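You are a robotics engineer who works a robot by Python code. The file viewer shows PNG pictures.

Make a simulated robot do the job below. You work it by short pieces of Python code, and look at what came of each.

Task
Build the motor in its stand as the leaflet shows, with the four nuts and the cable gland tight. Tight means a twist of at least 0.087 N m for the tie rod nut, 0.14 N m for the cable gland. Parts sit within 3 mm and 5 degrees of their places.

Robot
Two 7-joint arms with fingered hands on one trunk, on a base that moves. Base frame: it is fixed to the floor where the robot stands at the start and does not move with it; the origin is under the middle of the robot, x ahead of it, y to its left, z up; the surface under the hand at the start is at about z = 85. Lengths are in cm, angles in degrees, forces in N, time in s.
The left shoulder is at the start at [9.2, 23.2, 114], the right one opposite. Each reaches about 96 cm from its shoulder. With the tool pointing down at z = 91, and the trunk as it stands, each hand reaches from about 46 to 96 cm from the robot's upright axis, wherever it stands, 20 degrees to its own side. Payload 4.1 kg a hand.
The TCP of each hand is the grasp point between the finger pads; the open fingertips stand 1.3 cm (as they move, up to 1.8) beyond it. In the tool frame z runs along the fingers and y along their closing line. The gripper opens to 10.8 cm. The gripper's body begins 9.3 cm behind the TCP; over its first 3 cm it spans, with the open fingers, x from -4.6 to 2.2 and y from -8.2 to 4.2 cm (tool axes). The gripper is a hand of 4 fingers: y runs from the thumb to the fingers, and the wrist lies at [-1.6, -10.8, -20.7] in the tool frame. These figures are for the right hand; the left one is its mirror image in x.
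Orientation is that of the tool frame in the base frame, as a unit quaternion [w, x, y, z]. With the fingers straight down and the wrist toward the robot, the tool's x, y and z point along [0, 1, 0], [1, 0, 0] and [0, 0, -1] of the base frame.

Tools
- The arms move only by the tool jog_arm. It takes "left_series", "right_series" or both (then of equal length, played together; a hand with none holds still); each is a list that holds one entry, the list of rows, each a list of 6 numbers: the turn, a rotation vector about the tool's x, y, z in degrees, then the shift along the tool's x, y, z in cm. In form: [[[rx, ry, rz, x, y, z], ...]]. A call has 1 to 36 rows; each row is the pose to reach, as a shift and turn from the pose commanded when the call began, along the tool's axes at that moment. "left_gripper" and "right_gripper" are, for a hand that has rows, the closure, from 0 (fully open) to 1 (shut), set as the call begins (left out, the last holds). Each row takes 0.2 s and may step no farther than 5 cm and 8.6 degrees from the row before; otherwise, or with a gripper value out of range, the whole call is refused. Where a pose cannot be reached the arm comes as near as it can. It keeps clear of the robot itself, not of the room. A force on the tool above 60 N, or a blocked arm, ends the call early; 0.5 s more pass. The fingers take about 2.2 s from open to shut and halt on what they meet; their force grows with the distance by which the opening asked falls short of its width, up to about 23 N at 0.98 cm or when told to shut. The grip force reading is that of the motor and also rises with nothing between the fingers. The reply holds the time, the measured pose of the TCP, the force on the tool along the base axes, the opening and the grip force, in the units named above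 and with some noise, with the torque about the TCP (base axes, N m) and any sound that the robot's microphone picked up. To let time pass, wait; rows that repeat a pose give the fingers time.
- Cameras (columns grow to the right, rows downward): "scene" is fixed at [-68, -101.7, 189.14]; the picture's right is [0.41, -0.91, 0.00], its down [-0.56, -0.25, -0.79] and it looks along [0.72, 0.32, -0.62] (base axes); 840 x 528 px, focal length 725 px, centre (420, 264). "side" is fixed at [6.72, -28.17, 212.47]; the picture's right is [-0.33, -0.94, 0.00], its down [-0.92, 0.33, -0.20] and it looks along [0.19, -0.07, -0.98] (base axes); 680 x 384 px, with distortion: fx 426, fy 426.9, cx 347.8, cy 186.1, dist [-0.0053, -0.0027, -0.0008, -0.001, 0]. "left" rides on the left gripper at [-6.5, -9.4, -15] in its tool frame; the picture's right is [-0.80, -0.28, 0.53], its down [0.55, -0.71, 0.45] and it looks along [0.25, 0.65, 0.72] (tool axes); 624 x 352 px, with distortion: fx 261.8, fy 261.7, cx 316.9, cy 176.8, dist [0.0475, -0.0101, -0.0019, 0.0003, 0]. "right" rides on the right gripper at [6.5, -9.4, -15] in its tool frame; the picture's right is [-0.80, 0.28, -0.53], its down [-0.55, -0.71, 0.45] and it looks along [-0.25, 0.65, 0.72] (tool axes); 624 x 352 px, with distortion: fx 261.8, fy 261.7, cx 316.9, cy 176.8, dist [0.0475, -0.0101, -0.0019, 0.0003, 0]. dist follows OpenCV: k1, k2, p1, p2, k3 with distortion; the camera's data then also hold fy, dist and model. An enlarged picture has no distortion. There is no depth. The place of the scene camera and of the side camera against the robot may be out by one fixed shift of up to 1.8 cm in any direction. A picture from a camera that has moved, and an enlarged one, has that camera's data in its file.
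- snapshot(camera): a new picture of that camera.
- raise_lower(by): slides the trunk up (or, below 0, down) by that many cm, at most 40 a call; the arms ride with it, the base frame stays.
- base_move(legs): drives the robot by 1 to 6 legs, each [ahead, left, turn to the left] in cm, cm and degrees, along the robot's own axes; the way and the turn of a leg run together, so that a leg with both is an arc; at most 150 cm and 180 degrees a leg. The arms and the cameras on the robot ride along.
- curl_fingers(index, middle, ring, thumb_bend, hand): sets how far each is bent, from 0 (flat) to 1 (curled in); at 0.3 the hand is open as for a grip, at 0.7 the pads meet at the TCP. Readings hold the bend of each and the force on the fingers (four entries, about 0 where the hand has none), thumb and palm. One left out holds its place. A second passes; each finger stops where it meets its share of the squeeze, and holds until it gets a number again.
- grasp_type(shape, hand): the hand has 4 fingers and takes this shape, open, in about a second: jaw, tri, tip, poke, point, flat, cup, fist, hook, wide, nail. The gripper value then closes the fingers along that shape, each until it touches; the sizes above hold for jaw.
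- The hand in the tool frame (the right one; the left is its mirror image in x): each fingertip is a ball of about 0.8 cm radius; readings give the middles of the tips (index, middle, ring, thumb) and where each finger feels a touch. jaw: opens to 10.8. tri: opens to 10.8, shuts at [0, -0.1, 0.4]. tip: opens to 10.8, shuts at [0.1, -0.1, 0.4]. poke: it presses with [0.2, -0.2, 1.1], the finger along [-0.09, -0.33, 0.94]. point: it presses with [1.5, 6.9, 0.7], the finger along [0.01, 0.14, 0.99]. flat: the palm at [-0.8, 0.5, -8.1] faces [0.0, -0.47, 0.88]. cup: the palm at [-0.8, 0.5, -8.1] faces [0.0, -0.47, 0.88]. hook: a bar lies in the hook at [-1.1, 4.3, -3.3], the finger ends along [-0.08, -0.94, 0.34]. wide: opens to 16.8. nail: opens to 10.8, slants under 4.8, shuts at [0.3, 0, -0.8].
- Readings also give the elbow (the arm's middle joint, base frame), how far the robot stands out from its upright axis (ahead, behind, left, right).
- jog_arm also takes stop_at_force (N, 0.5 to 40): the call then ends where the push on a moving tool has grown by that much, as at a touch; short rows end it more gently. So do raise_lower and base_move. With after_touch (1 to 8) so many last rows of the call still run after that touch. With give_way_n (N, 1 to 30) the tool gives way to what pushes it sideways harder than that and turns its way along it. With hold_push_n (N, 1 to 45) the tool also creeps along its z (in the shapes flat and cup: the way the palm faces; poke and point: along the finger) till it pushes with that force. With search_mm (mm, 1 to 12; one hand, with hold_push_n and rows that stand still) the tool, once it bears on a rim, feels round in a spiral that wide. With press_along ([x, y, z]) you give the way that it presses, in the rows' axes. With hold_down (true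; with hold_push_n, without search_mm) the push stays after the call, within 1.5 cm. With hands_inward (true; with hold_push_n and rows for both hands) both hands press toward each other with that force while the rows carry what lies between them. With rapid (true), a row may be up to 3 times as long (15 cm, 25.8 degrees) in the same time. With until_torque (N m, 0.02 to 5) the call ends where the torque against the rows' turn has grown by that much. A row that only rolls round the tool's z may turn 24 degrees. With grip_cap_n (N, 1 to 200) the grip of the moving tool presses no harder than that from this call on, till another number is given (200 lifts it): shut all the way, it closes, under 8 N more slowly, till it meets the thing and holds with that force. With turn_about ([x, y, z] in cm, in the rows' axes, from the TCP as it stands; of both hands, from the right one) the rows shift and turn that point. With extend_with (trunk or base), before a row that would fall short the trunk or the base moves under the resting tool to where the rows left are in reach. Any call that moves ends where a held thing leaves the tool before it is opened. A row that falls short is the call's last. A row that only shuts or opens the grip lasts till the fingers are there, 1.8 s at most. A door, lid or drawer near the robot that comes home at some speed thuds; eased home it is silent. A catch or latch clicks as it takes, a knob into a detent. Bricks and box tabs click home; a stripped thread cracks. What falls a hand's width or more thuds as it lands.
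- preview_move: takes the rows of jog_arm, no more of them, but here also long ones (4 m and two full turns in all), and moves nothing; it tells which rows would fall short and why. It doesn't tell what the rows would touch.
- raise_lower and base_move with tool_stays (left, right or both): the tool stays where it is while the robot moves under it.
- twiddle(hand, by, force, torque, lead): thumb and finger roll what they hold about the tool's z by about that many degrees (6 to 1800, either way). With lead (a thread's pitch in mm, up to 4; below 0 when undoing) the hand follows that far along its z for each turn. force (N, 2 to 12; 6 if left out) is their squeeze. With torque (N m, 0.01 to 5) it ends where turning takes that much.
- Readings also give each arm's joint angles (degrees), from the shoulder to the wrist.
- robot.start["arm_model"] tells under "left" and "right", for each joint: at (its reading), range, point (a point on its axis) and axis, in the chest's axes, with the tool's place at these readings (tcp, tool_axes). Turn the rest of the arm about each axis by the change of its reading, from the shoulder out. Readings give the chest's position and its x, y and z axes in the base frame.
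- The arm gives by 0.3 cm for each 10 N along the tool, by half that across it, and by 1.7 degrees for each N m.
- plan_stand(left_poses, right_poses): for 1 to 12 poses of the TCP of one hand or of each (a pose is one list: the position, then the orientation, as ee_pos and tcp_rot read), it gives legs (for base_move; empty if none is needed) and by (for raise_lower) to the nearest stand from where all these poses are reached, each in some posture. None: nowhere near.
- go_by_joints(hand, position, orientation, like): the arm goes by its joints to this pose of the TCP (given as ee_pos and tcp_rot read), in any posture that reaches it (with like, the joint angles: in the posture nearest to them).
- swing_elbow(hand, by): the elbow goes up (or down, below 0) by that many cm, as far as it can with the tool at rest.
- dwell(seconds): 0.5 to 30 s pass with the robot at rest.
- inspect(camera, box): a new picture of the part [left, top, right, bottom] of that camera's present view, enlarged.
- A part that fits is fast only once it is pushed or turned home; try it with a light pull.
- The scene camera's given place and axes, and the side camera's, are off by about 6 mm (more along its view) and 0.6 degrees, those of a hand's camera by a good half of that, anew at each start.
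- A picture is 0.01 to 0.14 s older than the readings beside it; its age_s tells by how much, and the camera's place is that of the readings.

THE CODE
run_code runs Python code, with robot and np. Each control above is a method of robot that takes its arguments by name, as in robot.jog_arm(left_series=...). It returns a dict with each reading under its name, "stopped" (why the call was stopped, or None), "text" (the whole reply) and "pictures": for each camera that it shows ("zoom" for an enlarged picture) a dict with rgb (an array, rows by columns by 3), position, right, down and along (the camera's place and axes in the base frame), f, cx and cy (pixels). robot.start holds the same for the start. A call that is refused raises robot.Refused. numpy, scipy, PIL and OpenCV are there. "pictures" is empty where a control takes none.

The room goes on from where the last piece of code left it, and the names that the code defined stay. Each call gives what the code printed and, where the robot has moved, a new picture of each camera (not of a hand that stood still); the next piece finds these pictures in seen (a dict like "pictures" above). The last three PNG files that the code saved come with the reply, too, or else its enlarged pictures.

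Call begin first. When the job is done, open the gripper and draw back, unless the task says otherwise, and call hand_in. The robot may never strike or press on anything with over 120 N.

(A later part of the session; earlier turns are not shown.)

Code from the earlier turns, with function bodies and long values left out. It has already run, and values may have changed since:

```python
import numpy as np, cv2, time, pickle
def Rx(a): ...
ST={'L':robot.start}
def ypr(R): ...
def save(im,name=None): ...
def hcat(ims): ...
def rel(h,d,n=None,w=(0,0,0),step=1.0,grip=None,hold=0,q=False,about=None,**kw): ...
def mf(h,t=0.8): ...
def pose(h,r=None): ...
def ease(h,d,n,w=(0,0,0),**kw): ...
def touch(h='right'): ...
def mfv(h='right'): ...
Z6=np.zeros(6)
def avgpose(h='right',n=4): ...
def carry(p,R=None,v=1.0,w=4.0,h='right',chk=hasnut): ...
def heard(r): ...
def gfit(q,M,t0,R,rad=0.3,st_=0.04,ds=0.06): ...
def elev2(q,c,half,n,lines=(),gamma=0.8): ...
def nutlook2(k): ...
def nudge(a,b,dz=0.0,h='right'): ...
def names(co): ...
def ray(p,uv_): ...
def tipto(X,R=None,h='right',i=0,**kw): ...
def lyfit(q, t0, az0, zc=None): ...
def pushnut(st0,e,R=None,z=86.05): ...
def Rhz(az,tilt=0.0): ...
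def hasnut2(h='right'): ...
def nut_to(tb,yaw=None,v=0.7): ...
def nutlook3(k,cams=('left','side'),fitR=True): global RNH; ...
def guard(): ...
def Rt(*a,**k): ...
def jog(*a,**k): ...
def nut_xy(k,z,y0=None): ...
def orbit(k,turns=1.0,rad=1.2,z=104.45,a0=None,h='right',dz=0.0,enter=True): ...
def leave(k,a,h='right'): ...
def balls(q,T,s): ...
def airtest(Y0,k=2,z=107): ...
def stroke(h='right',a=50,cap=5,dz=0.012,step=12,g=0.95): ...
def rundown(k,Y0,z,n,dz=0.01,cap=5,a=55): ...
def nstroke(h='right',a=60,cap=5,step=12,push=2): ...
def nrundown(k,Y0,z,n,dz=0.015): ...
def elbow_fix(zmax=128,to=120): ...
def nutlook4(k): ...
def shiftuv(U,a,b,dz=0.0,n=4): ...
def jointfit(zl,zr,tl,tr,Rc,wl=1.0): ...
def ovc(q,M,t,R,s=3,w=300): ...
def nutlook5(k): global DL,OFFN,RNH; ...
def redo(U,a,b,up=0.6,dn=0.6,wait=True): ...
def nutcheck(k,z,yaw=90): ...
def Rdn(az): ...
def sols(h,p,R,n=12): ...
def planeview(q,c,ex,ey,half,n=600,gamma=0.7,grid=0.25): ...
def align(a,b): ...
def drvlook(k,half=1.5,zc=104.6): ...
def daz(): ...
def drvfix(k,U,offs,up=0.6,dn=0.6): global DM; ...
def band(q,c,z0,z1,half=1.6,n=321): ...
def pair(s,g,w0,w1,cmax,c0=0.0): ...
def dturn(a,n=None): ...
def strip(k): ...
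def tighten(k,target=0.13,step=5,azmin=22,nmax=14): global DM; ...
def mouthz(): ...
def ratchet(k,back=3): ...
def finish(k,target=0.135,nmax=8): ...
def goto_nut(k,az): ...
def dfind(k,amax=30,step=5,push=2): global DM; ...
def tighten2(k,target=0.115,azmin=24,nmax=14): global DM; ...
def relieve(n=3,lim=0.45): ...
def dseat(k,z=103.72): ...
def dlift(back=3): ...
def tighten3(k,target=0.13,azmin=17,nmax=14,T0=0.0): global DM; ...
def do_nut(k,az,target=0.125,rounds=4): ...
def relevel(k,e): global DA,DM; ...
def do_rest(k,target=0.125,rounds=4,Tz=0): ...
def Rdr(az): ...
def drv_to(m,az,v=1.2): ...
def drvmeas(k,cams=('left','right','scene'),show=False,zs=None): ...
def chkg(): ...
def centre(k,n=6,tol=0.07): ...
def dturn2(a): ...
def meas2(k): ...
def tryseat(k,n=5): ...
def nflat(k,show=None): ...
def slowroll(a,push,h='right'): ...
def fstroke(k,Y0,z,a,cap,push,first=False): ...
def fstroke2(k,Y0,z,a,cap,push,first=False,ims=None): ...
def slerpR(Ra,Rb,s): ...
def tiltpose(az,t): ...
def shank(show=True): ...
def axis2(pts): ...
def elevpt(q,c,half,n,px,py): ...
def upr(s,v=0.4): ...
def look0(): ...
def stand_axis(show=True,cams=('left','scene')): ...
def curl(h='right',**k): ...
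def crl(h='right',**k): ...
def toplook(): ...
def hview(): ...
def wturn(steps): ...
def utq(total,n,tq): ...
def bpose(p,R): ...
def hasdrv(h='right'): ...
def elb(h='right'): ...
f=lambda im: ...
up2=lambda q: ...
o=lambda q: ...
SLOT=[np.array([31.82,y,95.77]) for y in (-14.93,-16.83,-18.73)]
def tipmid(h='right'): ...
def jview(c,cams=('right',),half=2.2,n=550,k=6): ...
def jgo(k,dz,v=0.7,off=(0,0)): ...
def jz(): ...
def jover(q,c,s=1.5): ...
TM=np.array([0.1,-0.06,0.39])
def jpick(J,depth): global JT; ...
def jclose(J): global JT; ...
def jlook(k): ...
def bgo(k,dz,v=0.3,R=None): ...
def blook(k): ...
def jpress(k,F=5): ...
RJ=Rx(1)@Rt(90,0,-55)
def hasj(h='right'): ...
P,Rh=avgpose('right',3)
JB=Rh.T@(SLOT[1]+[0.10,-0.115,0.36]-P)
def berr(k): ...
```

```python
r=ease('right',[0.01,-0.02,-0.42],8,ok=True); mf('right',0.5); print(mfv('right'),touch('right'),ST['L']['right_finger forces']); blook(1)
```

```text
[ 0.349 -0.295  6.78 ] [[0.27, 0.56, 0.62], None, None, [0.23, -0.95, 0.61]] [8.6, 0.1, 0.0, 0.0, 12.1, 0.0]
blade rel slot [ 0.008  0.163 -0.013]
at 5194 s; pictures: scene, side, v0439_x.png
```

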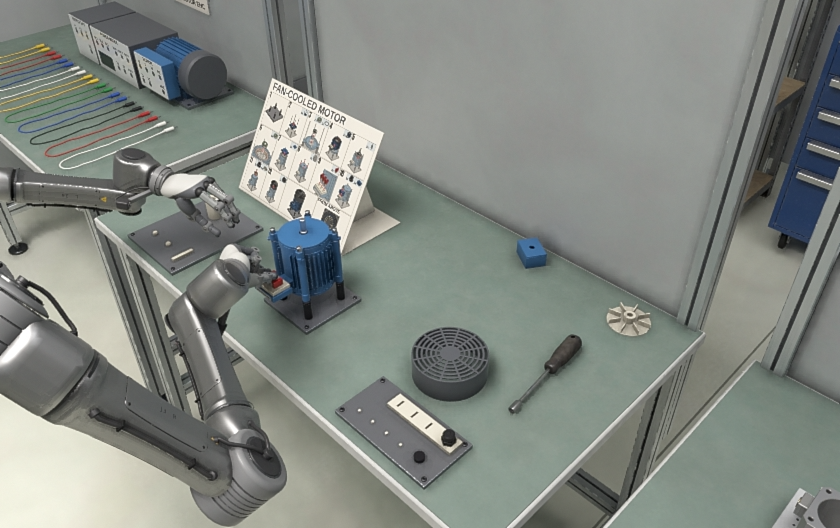

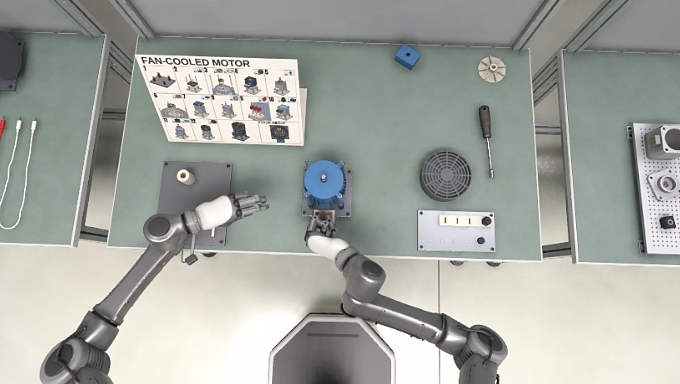

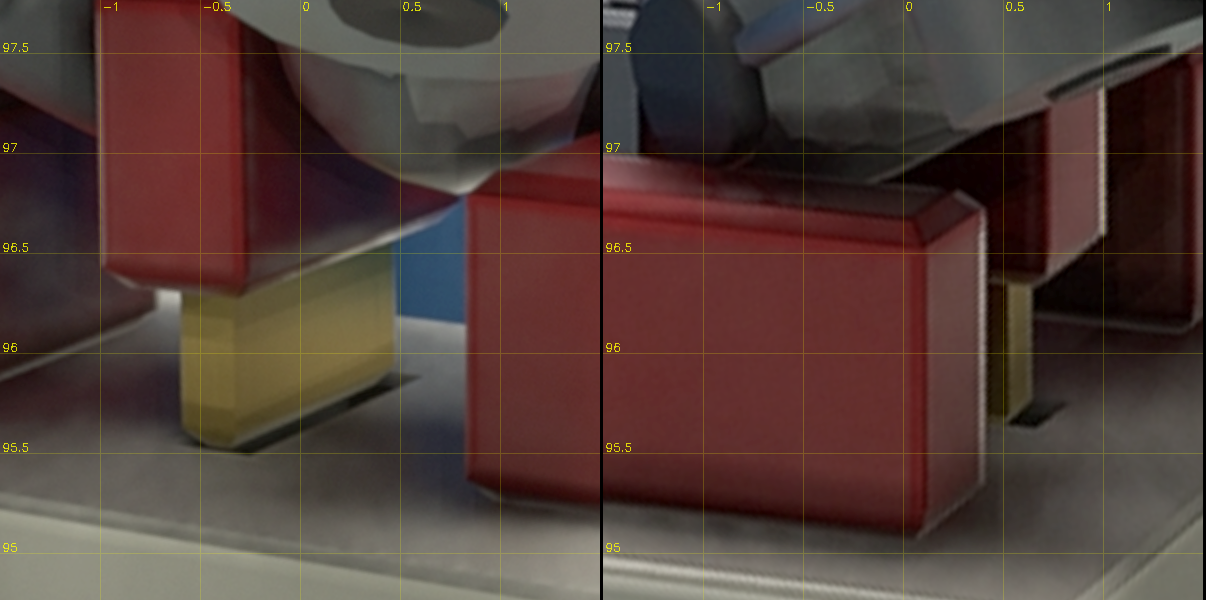

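```python
r=ease('right',[0.0,-0.05,-0.17],5,ok=True); mf('right',0.5); print(mfv('right'),touch('right'),ST['L']['right_finger forces']); blook(1)
```

```text
[3.506 1.86  9.37 ] [[0.07, 0.56, 0.5], None, None, [0.22, -1.1, 0.56]] [8.2, 0.1, 0.0, 0.1, 15.4, 0.0]
blade rel slot [ 0.004  0.119 -0.021]
at 5196 s; pictures: scene, side, v0440_x.png
```

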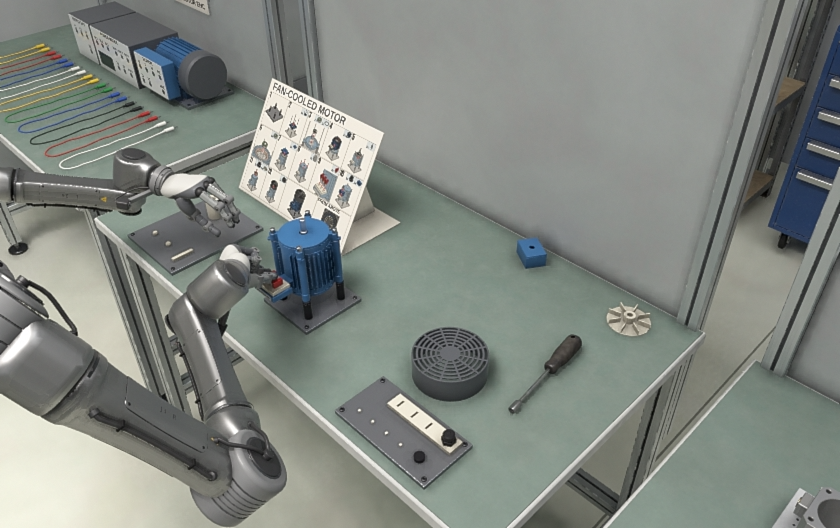

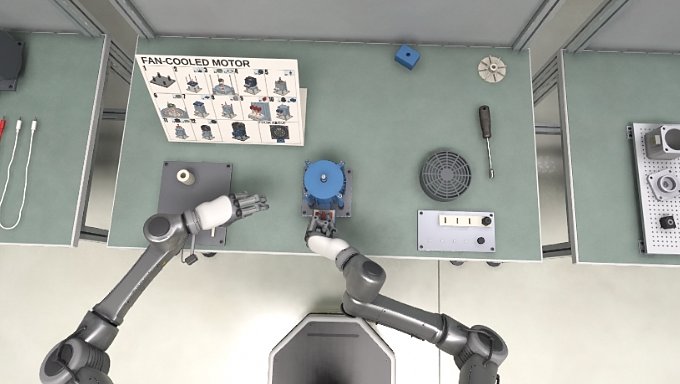

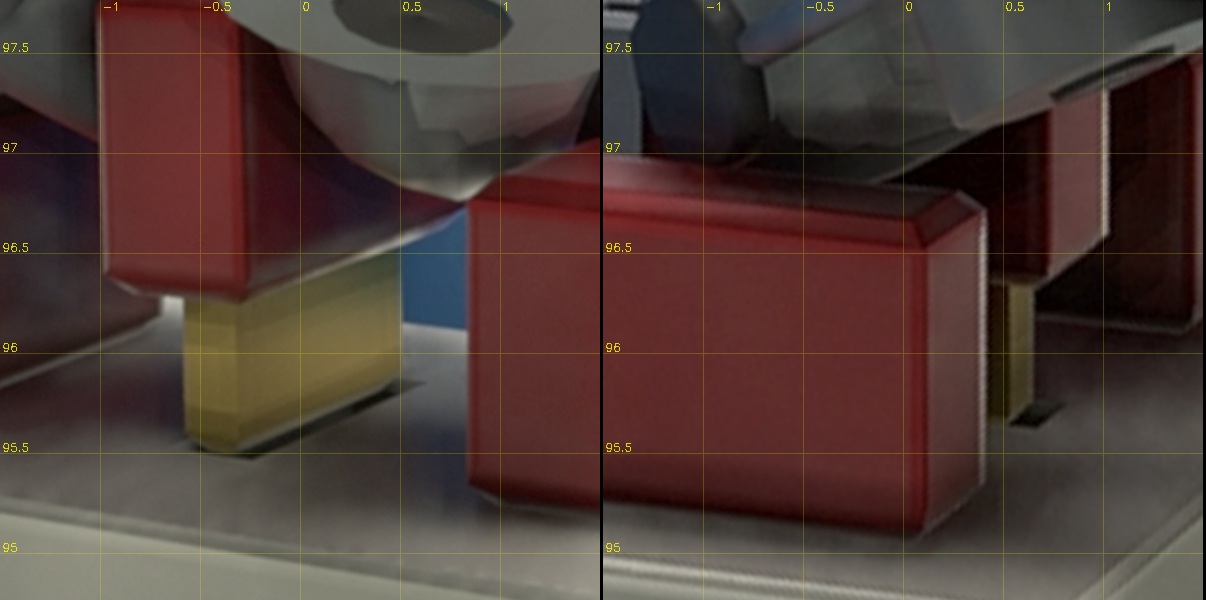

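```python
P,Rh=pose('right'); C=P+Rh@np.array([0.35,-1.55,0.8]); d=C+Rx(-3.5)@(P-C)-P
ease('right',d+[0.06,0.02,0.1],8,w=(-3.5,0,0),ok=True); mf('right',0.5); print(d,mfv('right'),touch('right'),ST['L']['right_finger forces']); blook(1)
```

```text
[ 0.     0.047 -0.094] [-0.621 -1.62   7.12 ] [[0.31, 0.94, 0.66], None, None, [0.07, -0.47, 0.39]] [14.8, 0.0, 0.1, 0.0, 7.1, 0.1]
blade rel slot [ 0.174 -0.005 -0.008]
at 5200 s; pictures: scene, right, side, v0441_x.png
```

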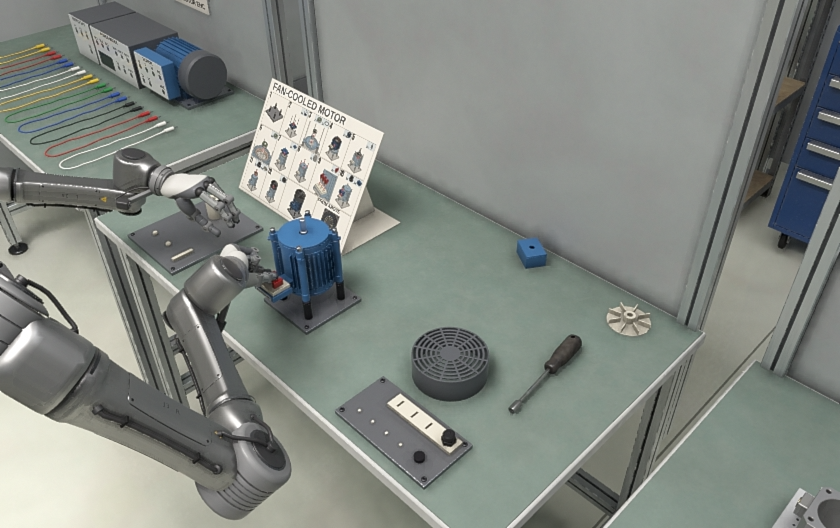

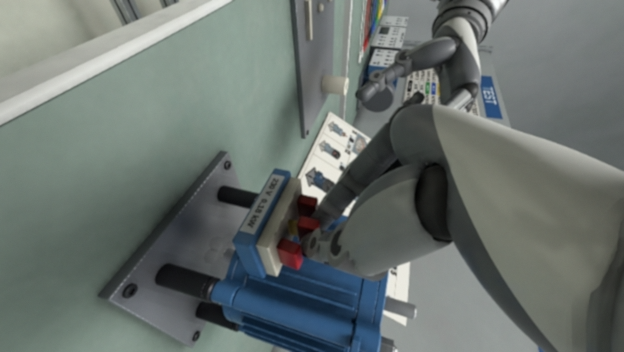

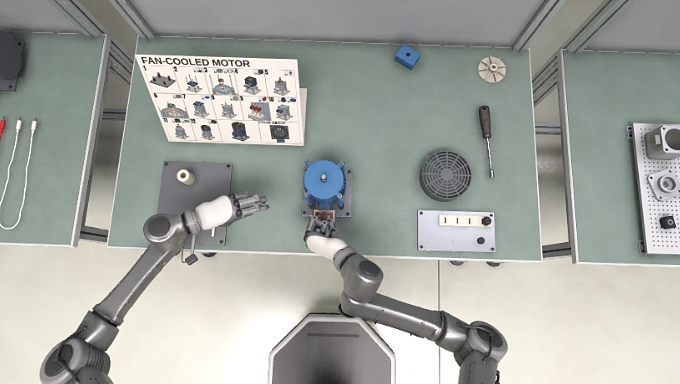

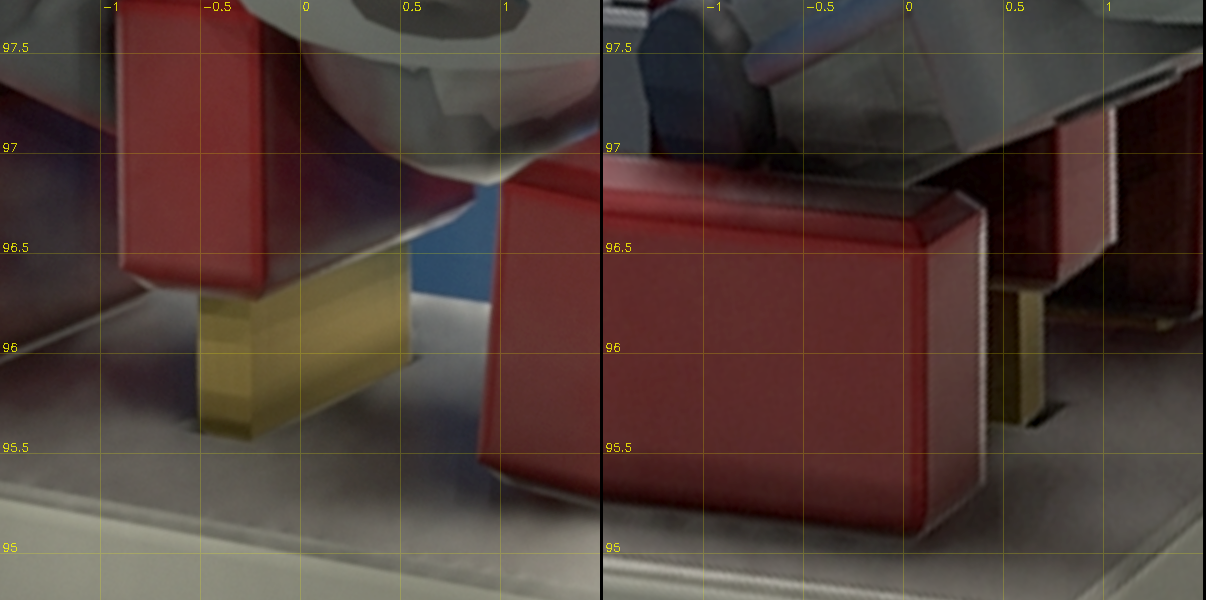

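```python
P,Rh=pose('right'); rows=[np.r_[0,0,0,Rh.T@np.array([0,0,z])] for z in (0.03,0.08,0.25,0.6,1.0,1.3)]
r=jog('right',rows,grip=0.89,ok=True); print(r['right_gripper_width'],heard(r))
c=SLOT[1]+[0,0,0.8]; save(hcat(jview(c,('right','left'),half=3.2,n=640)))
```

```text
1.07 []
at 5203 s; pictures: scene, right, side, v0442_x.png
```

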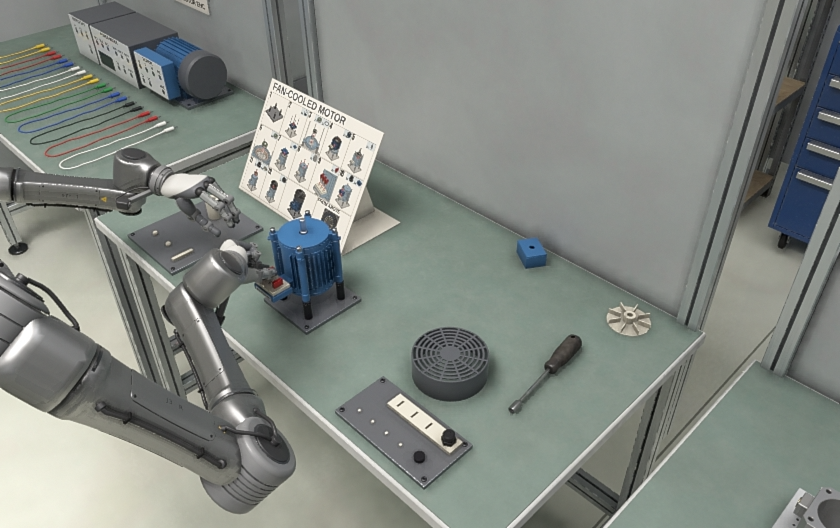

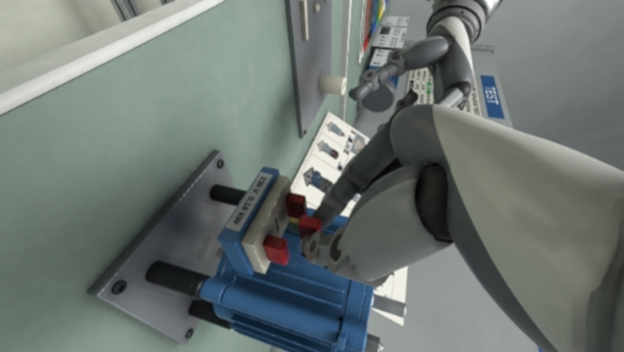

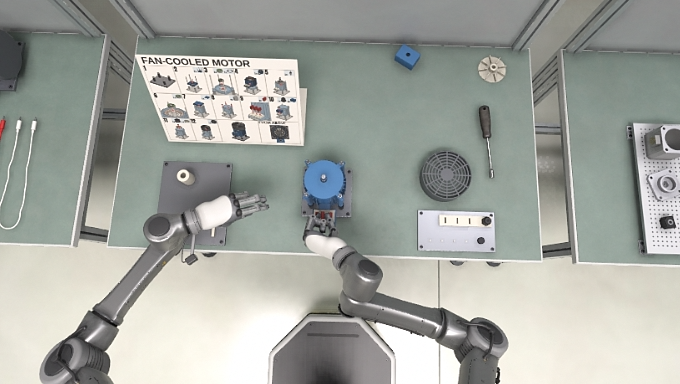

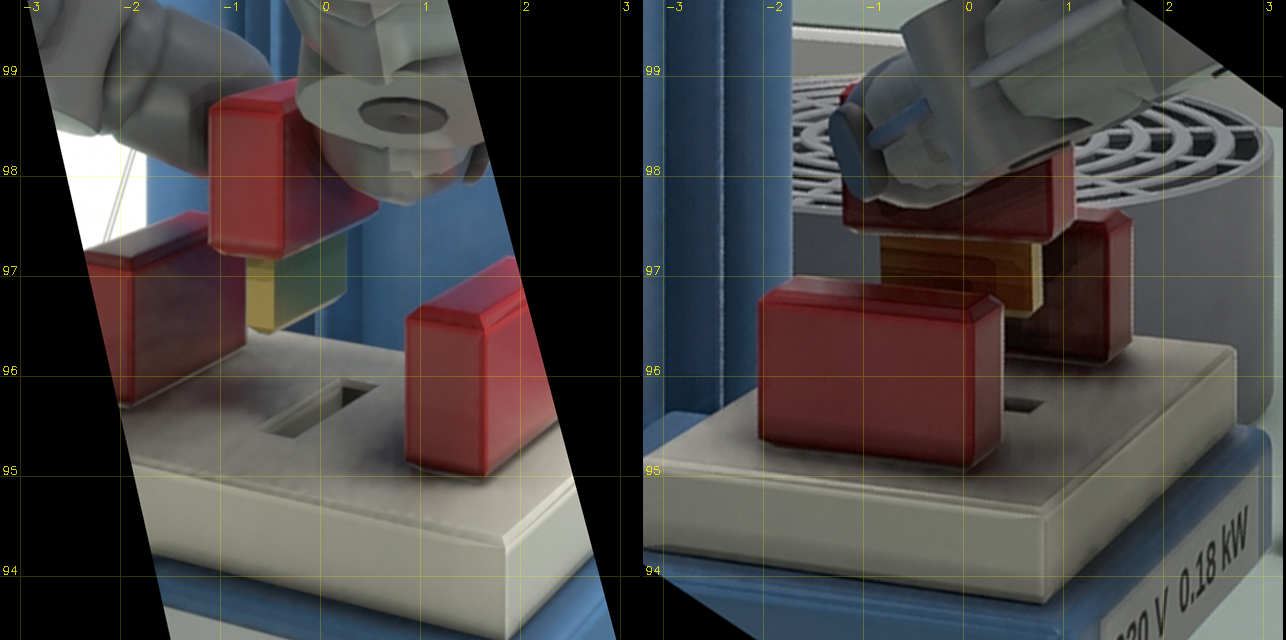

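```python
print(ST['L']['right_finger forces'],touch('right'),ST['L']['right_fingertips'],ST['L']['right_grip_force'])
r=jog('right',[Z6]*4,grip=1.0,ok=True,grip_cap_n=6); print(r['right_finger forces'],touch('right'),r['right_fingertips'],r['right_gripper_width']); blook(1)
```

```text
[0.7, 0.0, 0.1, 0.1, 0.8, 0.0] [[0.08, 0.4, 0.39], None, None, [0.11, -0.38, 0.28]] [[0.12, 1.13, 0.44], [-0.92, -0.45, -5.73], [-2.62, -0.71, -6.61], [0.12, -1.2, 0.29]] 1.3
[1.8, 0.0, 0.0, 0.0, 1.8, 0.0] [[0.1, 0.4, 0.42], None, None, [0.06, -0.42, 0.34]] [[0.09, 1.01, 0.41], [-0.92, -0.45, -5.73], [-2.77, -0.73, -6.44], [0.11, -1.1, 0.3]] 0.8
blade rel slot [0.163 0.1   0.801]
at 5205 s; pictures: scene, side, v0443_x.png
```

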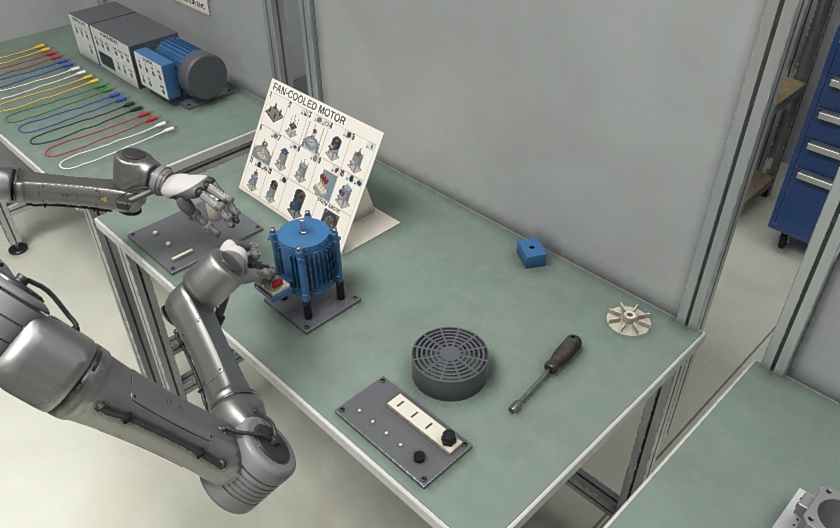

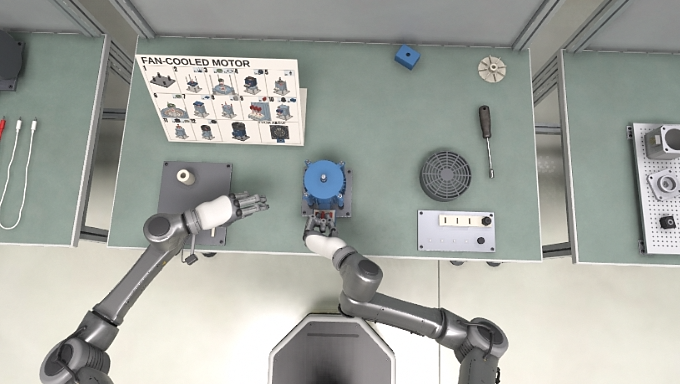

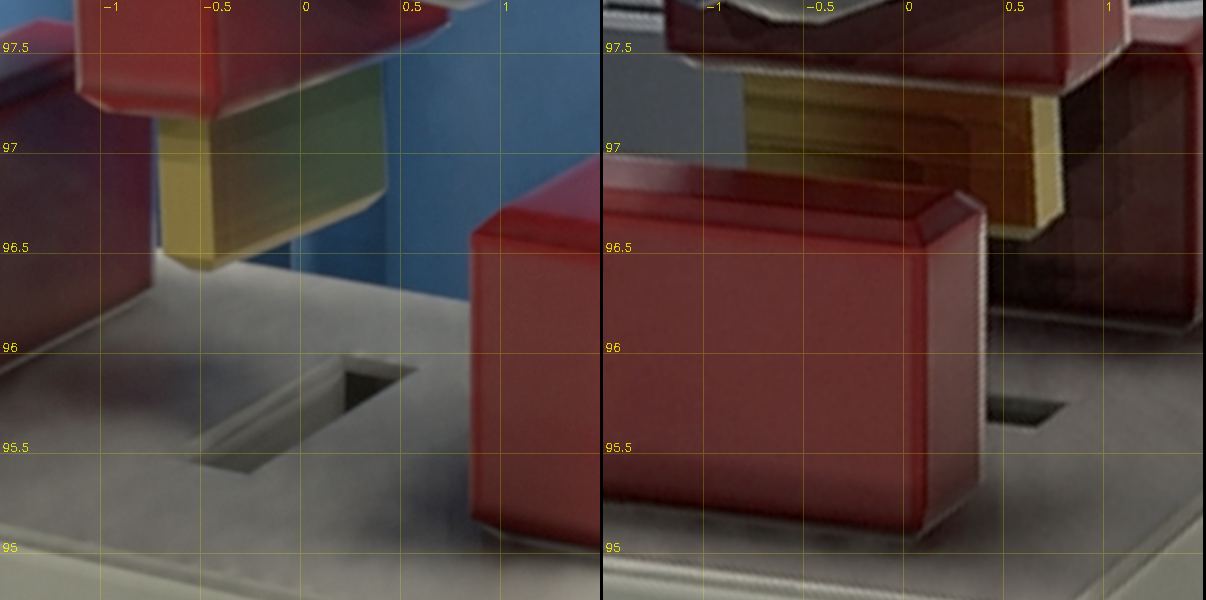

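```python
r=jog('right',[Z6]*8,grip=1.0,ok=True,grip_cap_n=7); print(r['right_finger forces'],touch('right'),r['right_gripper_width'])
ease('right',[0.14,-0.04,-0.65],8,w=(1.5,0,0),ok=True); mf('right',0.5); print(mfv('right'),ypr(pose('right')[1])); blook(1)
```

```text
[1.8, 0.0, 0.0, 0.0, 1.7, 0.0] [[0.07, 0.4, 0.41], None, None, [0.08, -0.35, 0.28]] 0.81
[ 0.196 -0.064 -0.14 ] [ 89.984   1.042 -54.813]
blade rel slot [ 0.233  0.053 -0.003]
at 5210 s; pictures: scene, right, side, v0444_x.png
```

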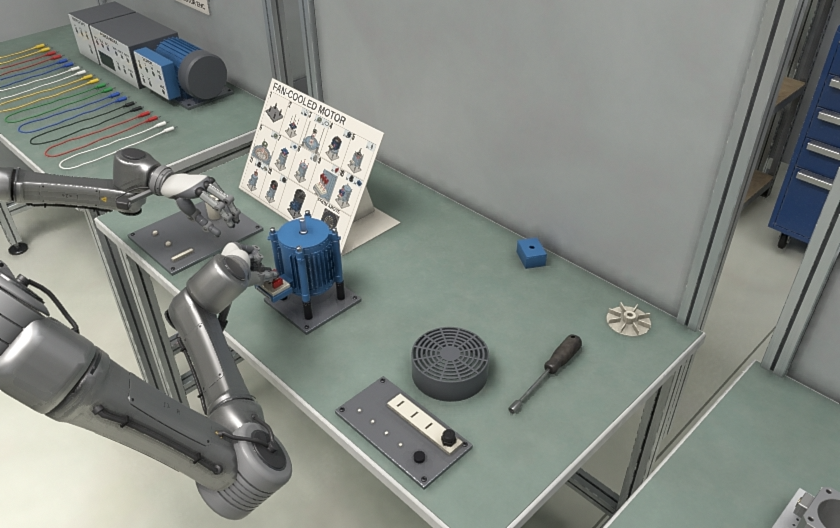

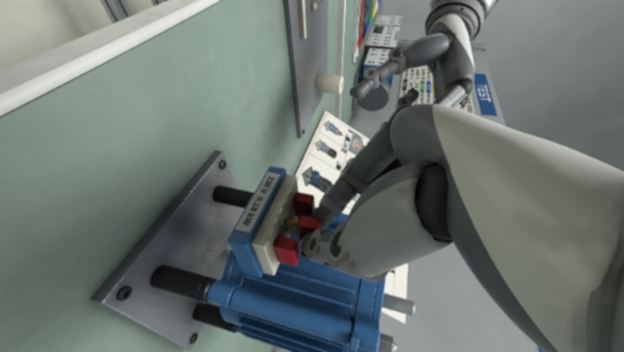

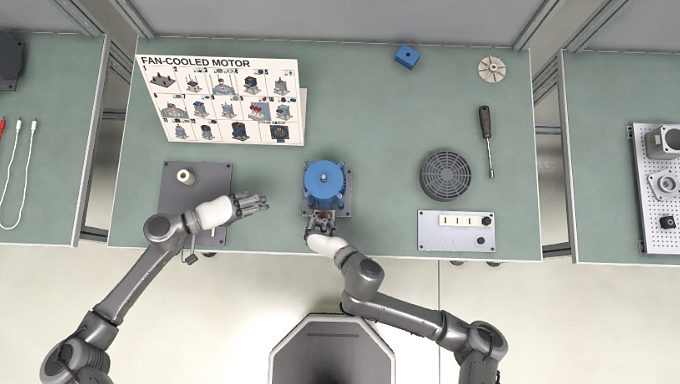

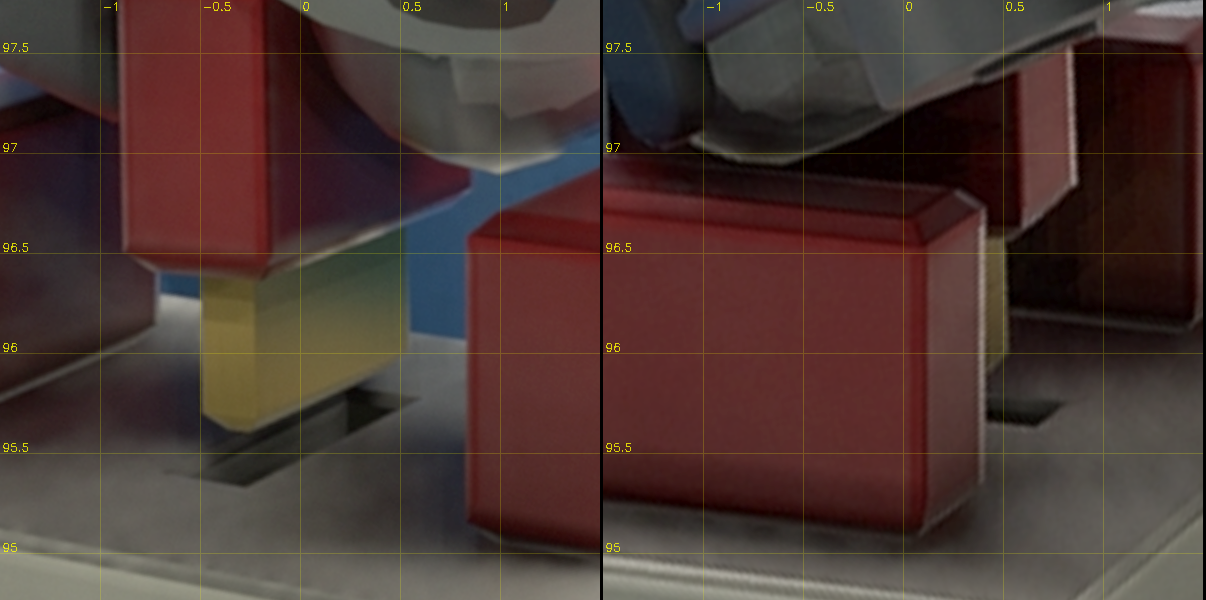

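```python
r=jog('right',[Z6]*5,grip=0.97,ok=True,grip_cap_n=9); print(r['right_finger forces'],touch('right'),r['right_gripper_width'])
ease('right',[-0.06,0,0],3,ok=True); mf('right',0.5); print(mfv('right'),ST['L']['right_finger forces']); blook(1)
```

```text
[1.9, 0.0, 0.0, 0.1, 1.9, 0.0] [[0.08, 0.38, 0.4], None, None, [0.17, -0.39, 0.4]] 0.47
[-0.045 -0.05  -0.33 ] [2.7, 0.0, 0.0, 0.0, 2.7, 0.1]
blade rel slot [0.15  0.128 0.177]
at 5214 s; pictures: scene, side, v0445_x.png
```

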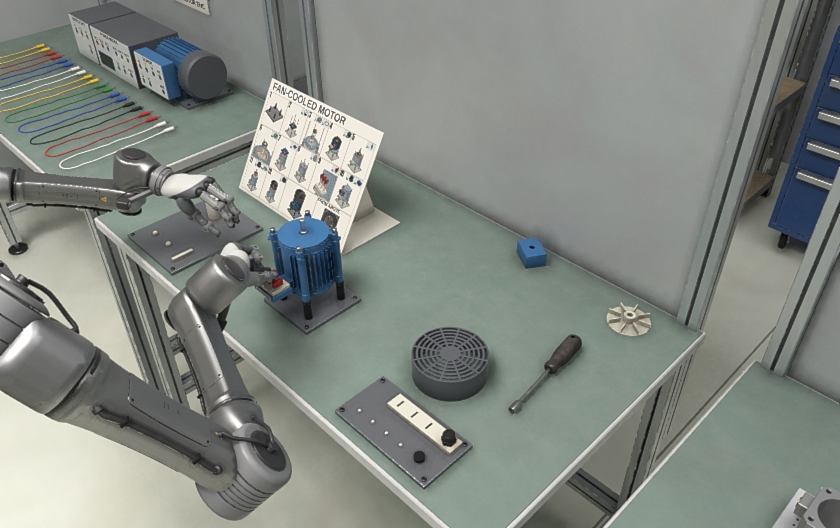

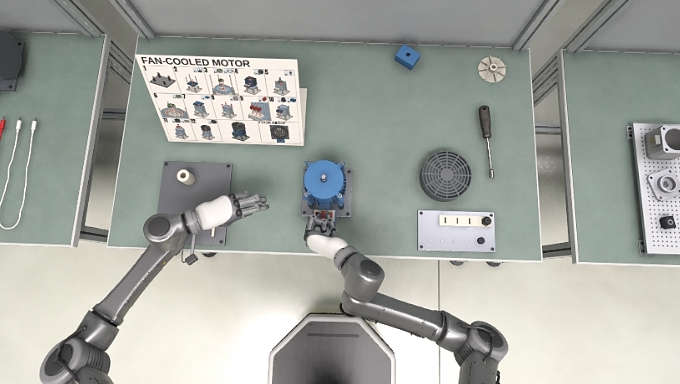

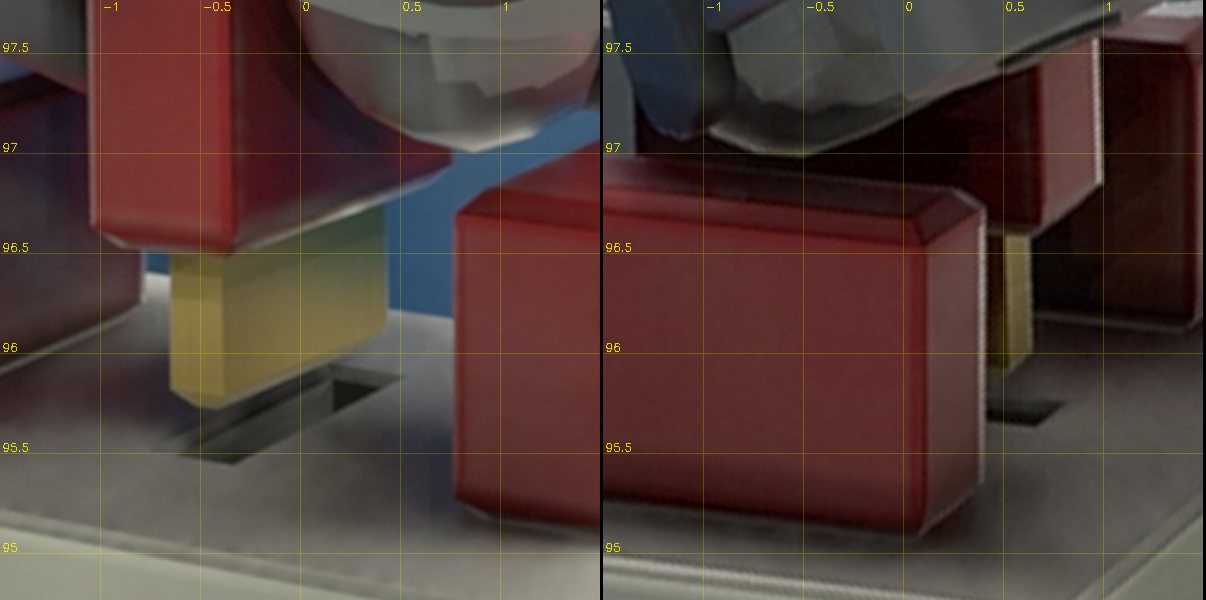

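```python
r=jog('right',[Z6]*6,grip=1.0,ok=True,grip_cap_n=9); print(r['right_finger forces'],touch('right'),r['right_gripper_width'])
r=ease('right',[0,0,-0.45],8,ok=True); mf('right',0.5); print(mfv('right'),touch('right'),ST['L']['right_finger forces']); blook(1)
```

```text
[3.6, 0.0, 0.0, 0.0, 3.7, 0.0] [[0.03, 0.39, 0.4], None, None, [0.11, -0.38, 0.36]] 0.5
[-0.185 -0.243  5.1  ] [[0.21, 0.58, 0.44], None, None, [0.11, -0.59, 0.42]] [11.5, 0.1, 0.0, 0.0, 10.1, 0.0]
blade rel slot [ 0.169 -0.069 -0.122]
at 5219 s; pictures: scene, side, v0446_x.png
```

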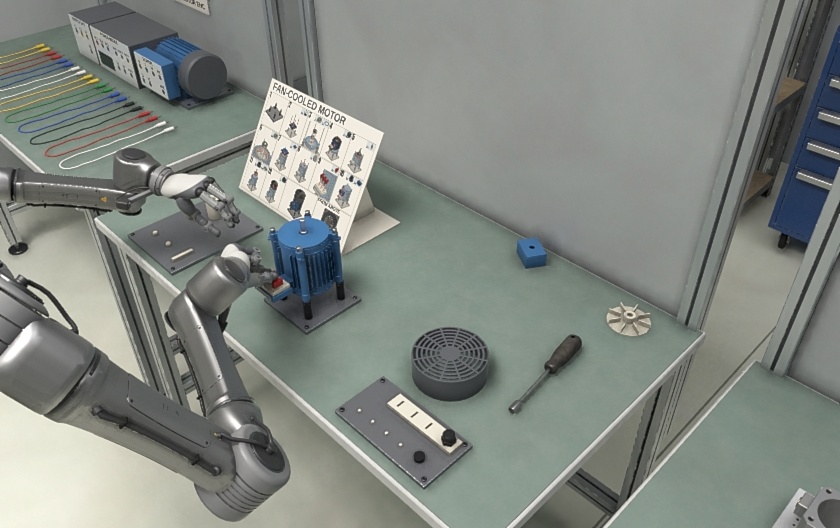

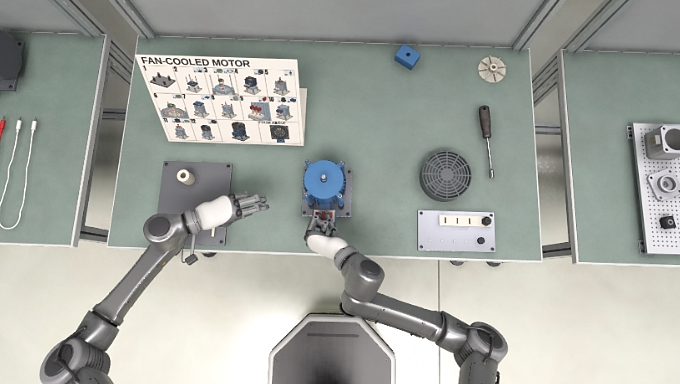

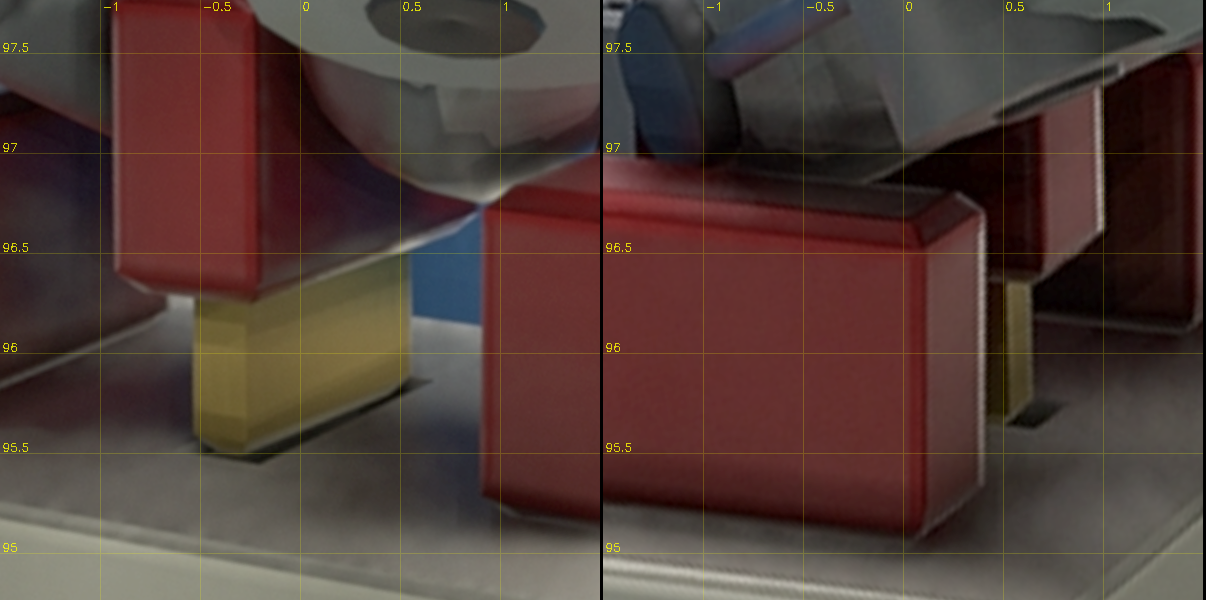

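```python
r=jog('right',[Z6]*4,grip=0.83,ok=True); print(r['right_gripper_width'],heard(r),r['right_finger forces'],mfv('right'))
c=SLOT[1]+[0,0,0.8]; save(hcat(jview(c,('right','left'),half=3.0,n=600)))
```

```text
2.11 [] [0.1, 0.0, 0.0, 0.0, 5.1, 0.1] [-0.467  1.385  2.   ]
at 5222 s; pictures: scene, right, side, v0447_x.png
```

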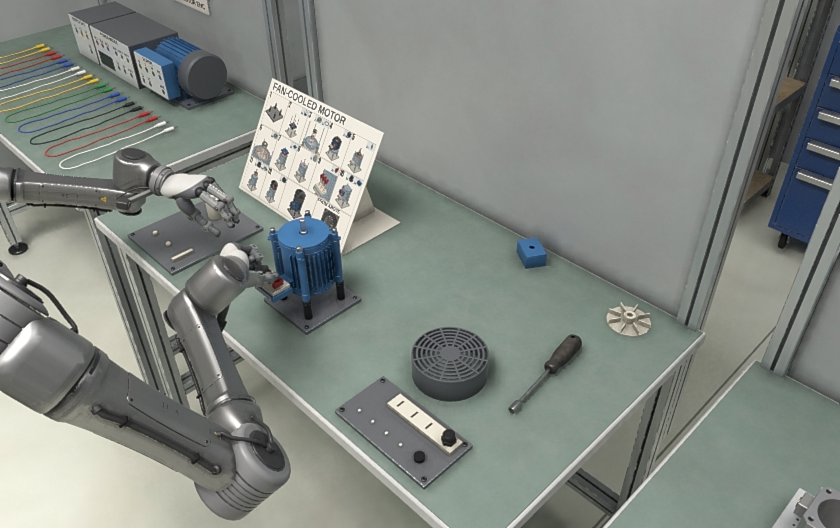

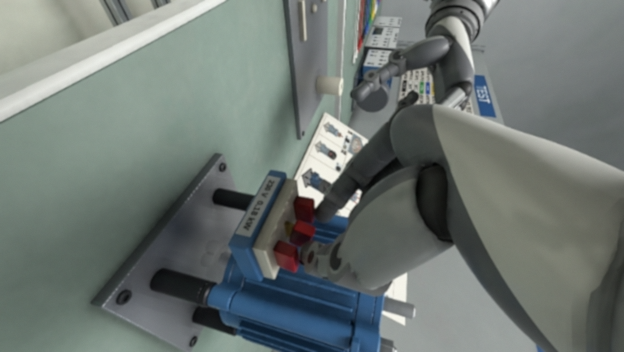

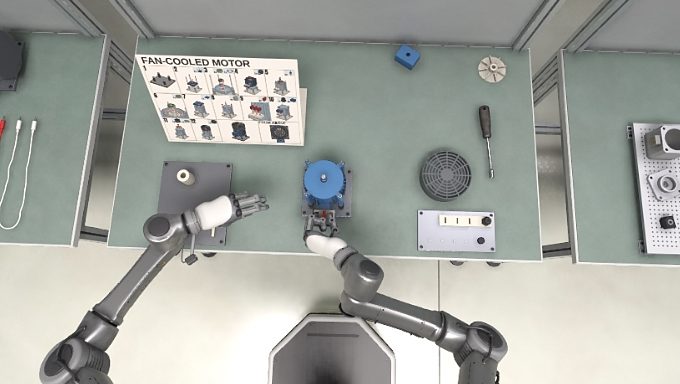

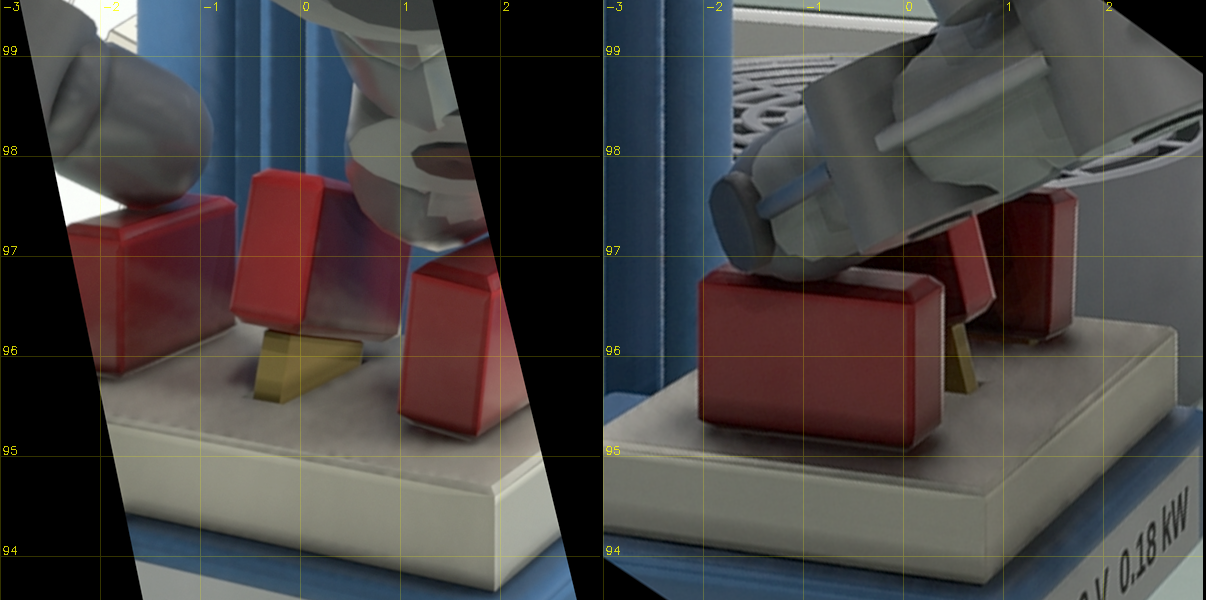

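```python
ease('right',[0,0,2.0],5,ok=True); mf('right',0.5)
c=SLOT[1]+[0,0,0.8]; save(hcat(jview(c,('right','left'),half=3.0,n=600)))
```

```text
at 5224 s; pictures: scene, right, side, v0448_x.png
```

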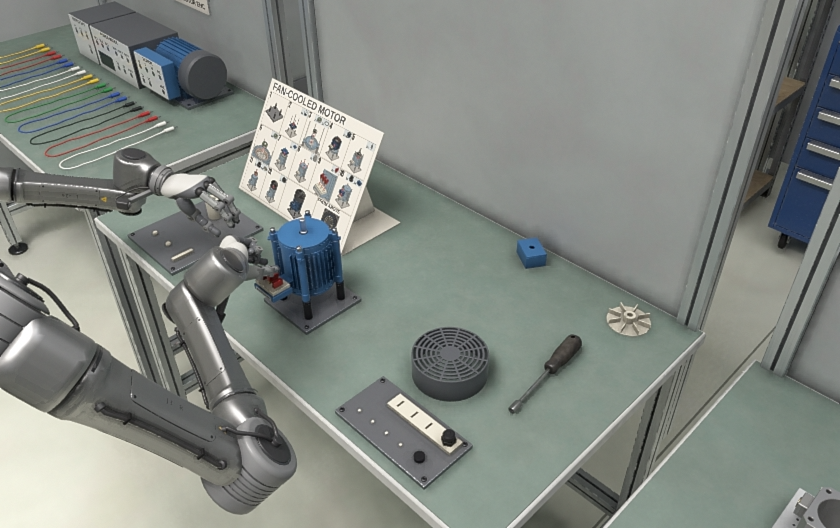

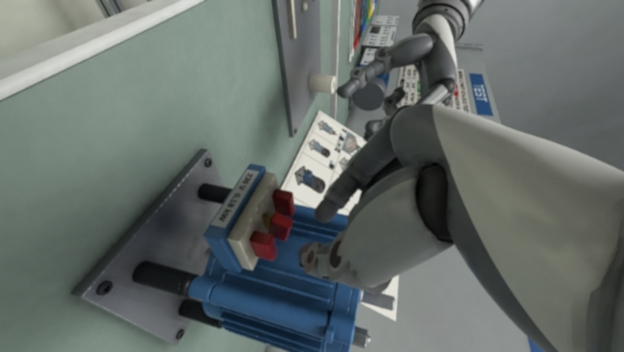

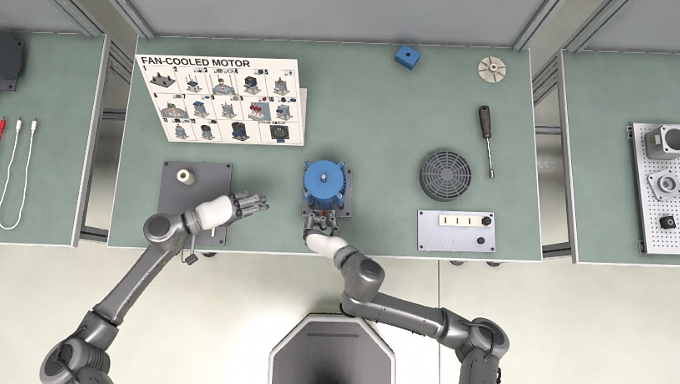

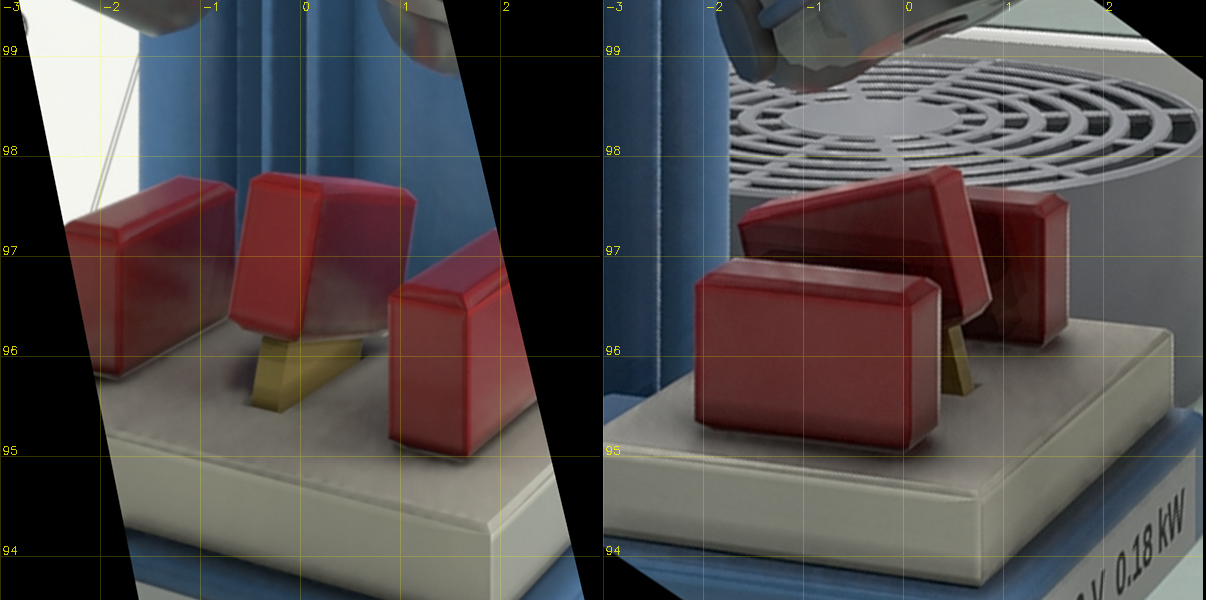

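```python
r=jog('right',[Z6]*6,grip=1.0,ok=True,grip_cap_n=8)
carry(np.array([31.65,-16.85,99.1])-RJ@TM,RJ,v=0.5,chk=None)
c=SLOT[1]+[0,0,1.3]; ims=jview(c,('left',),half=2.5,n=450)
for i in range(3):
    r=rel('right',[-0.12,0,-0.35],n=5,ok=True,stop_at_force=3.5,q=True); mf('right',0.5); P,Rh=pose('right'); print(np.round(P+Rh@TM,2),np.round(mfv('right'),1),heard(r))
    ims+=jview(c,('left',),half=2.5,n=450)
    if mfv('right')[2]>2: break
save(hcat(ims))
```

```text
carry [ 31.27 -16.86  99.13]  [] [None, None, None, [0.25, -2.06, 1.08]] 0.0 0.0
[ 31.38 -16.86  98.54] [-0.2 -0.   0. ] []
[ 31.29 -16.86  98.37] [-0.1 -0.3  0. ] []
[ 31.15 -16.8   97.82] [-0.2  0.1  0.9] []
at 5235 s; pictures: scene, right, side, v0449_x.png
```

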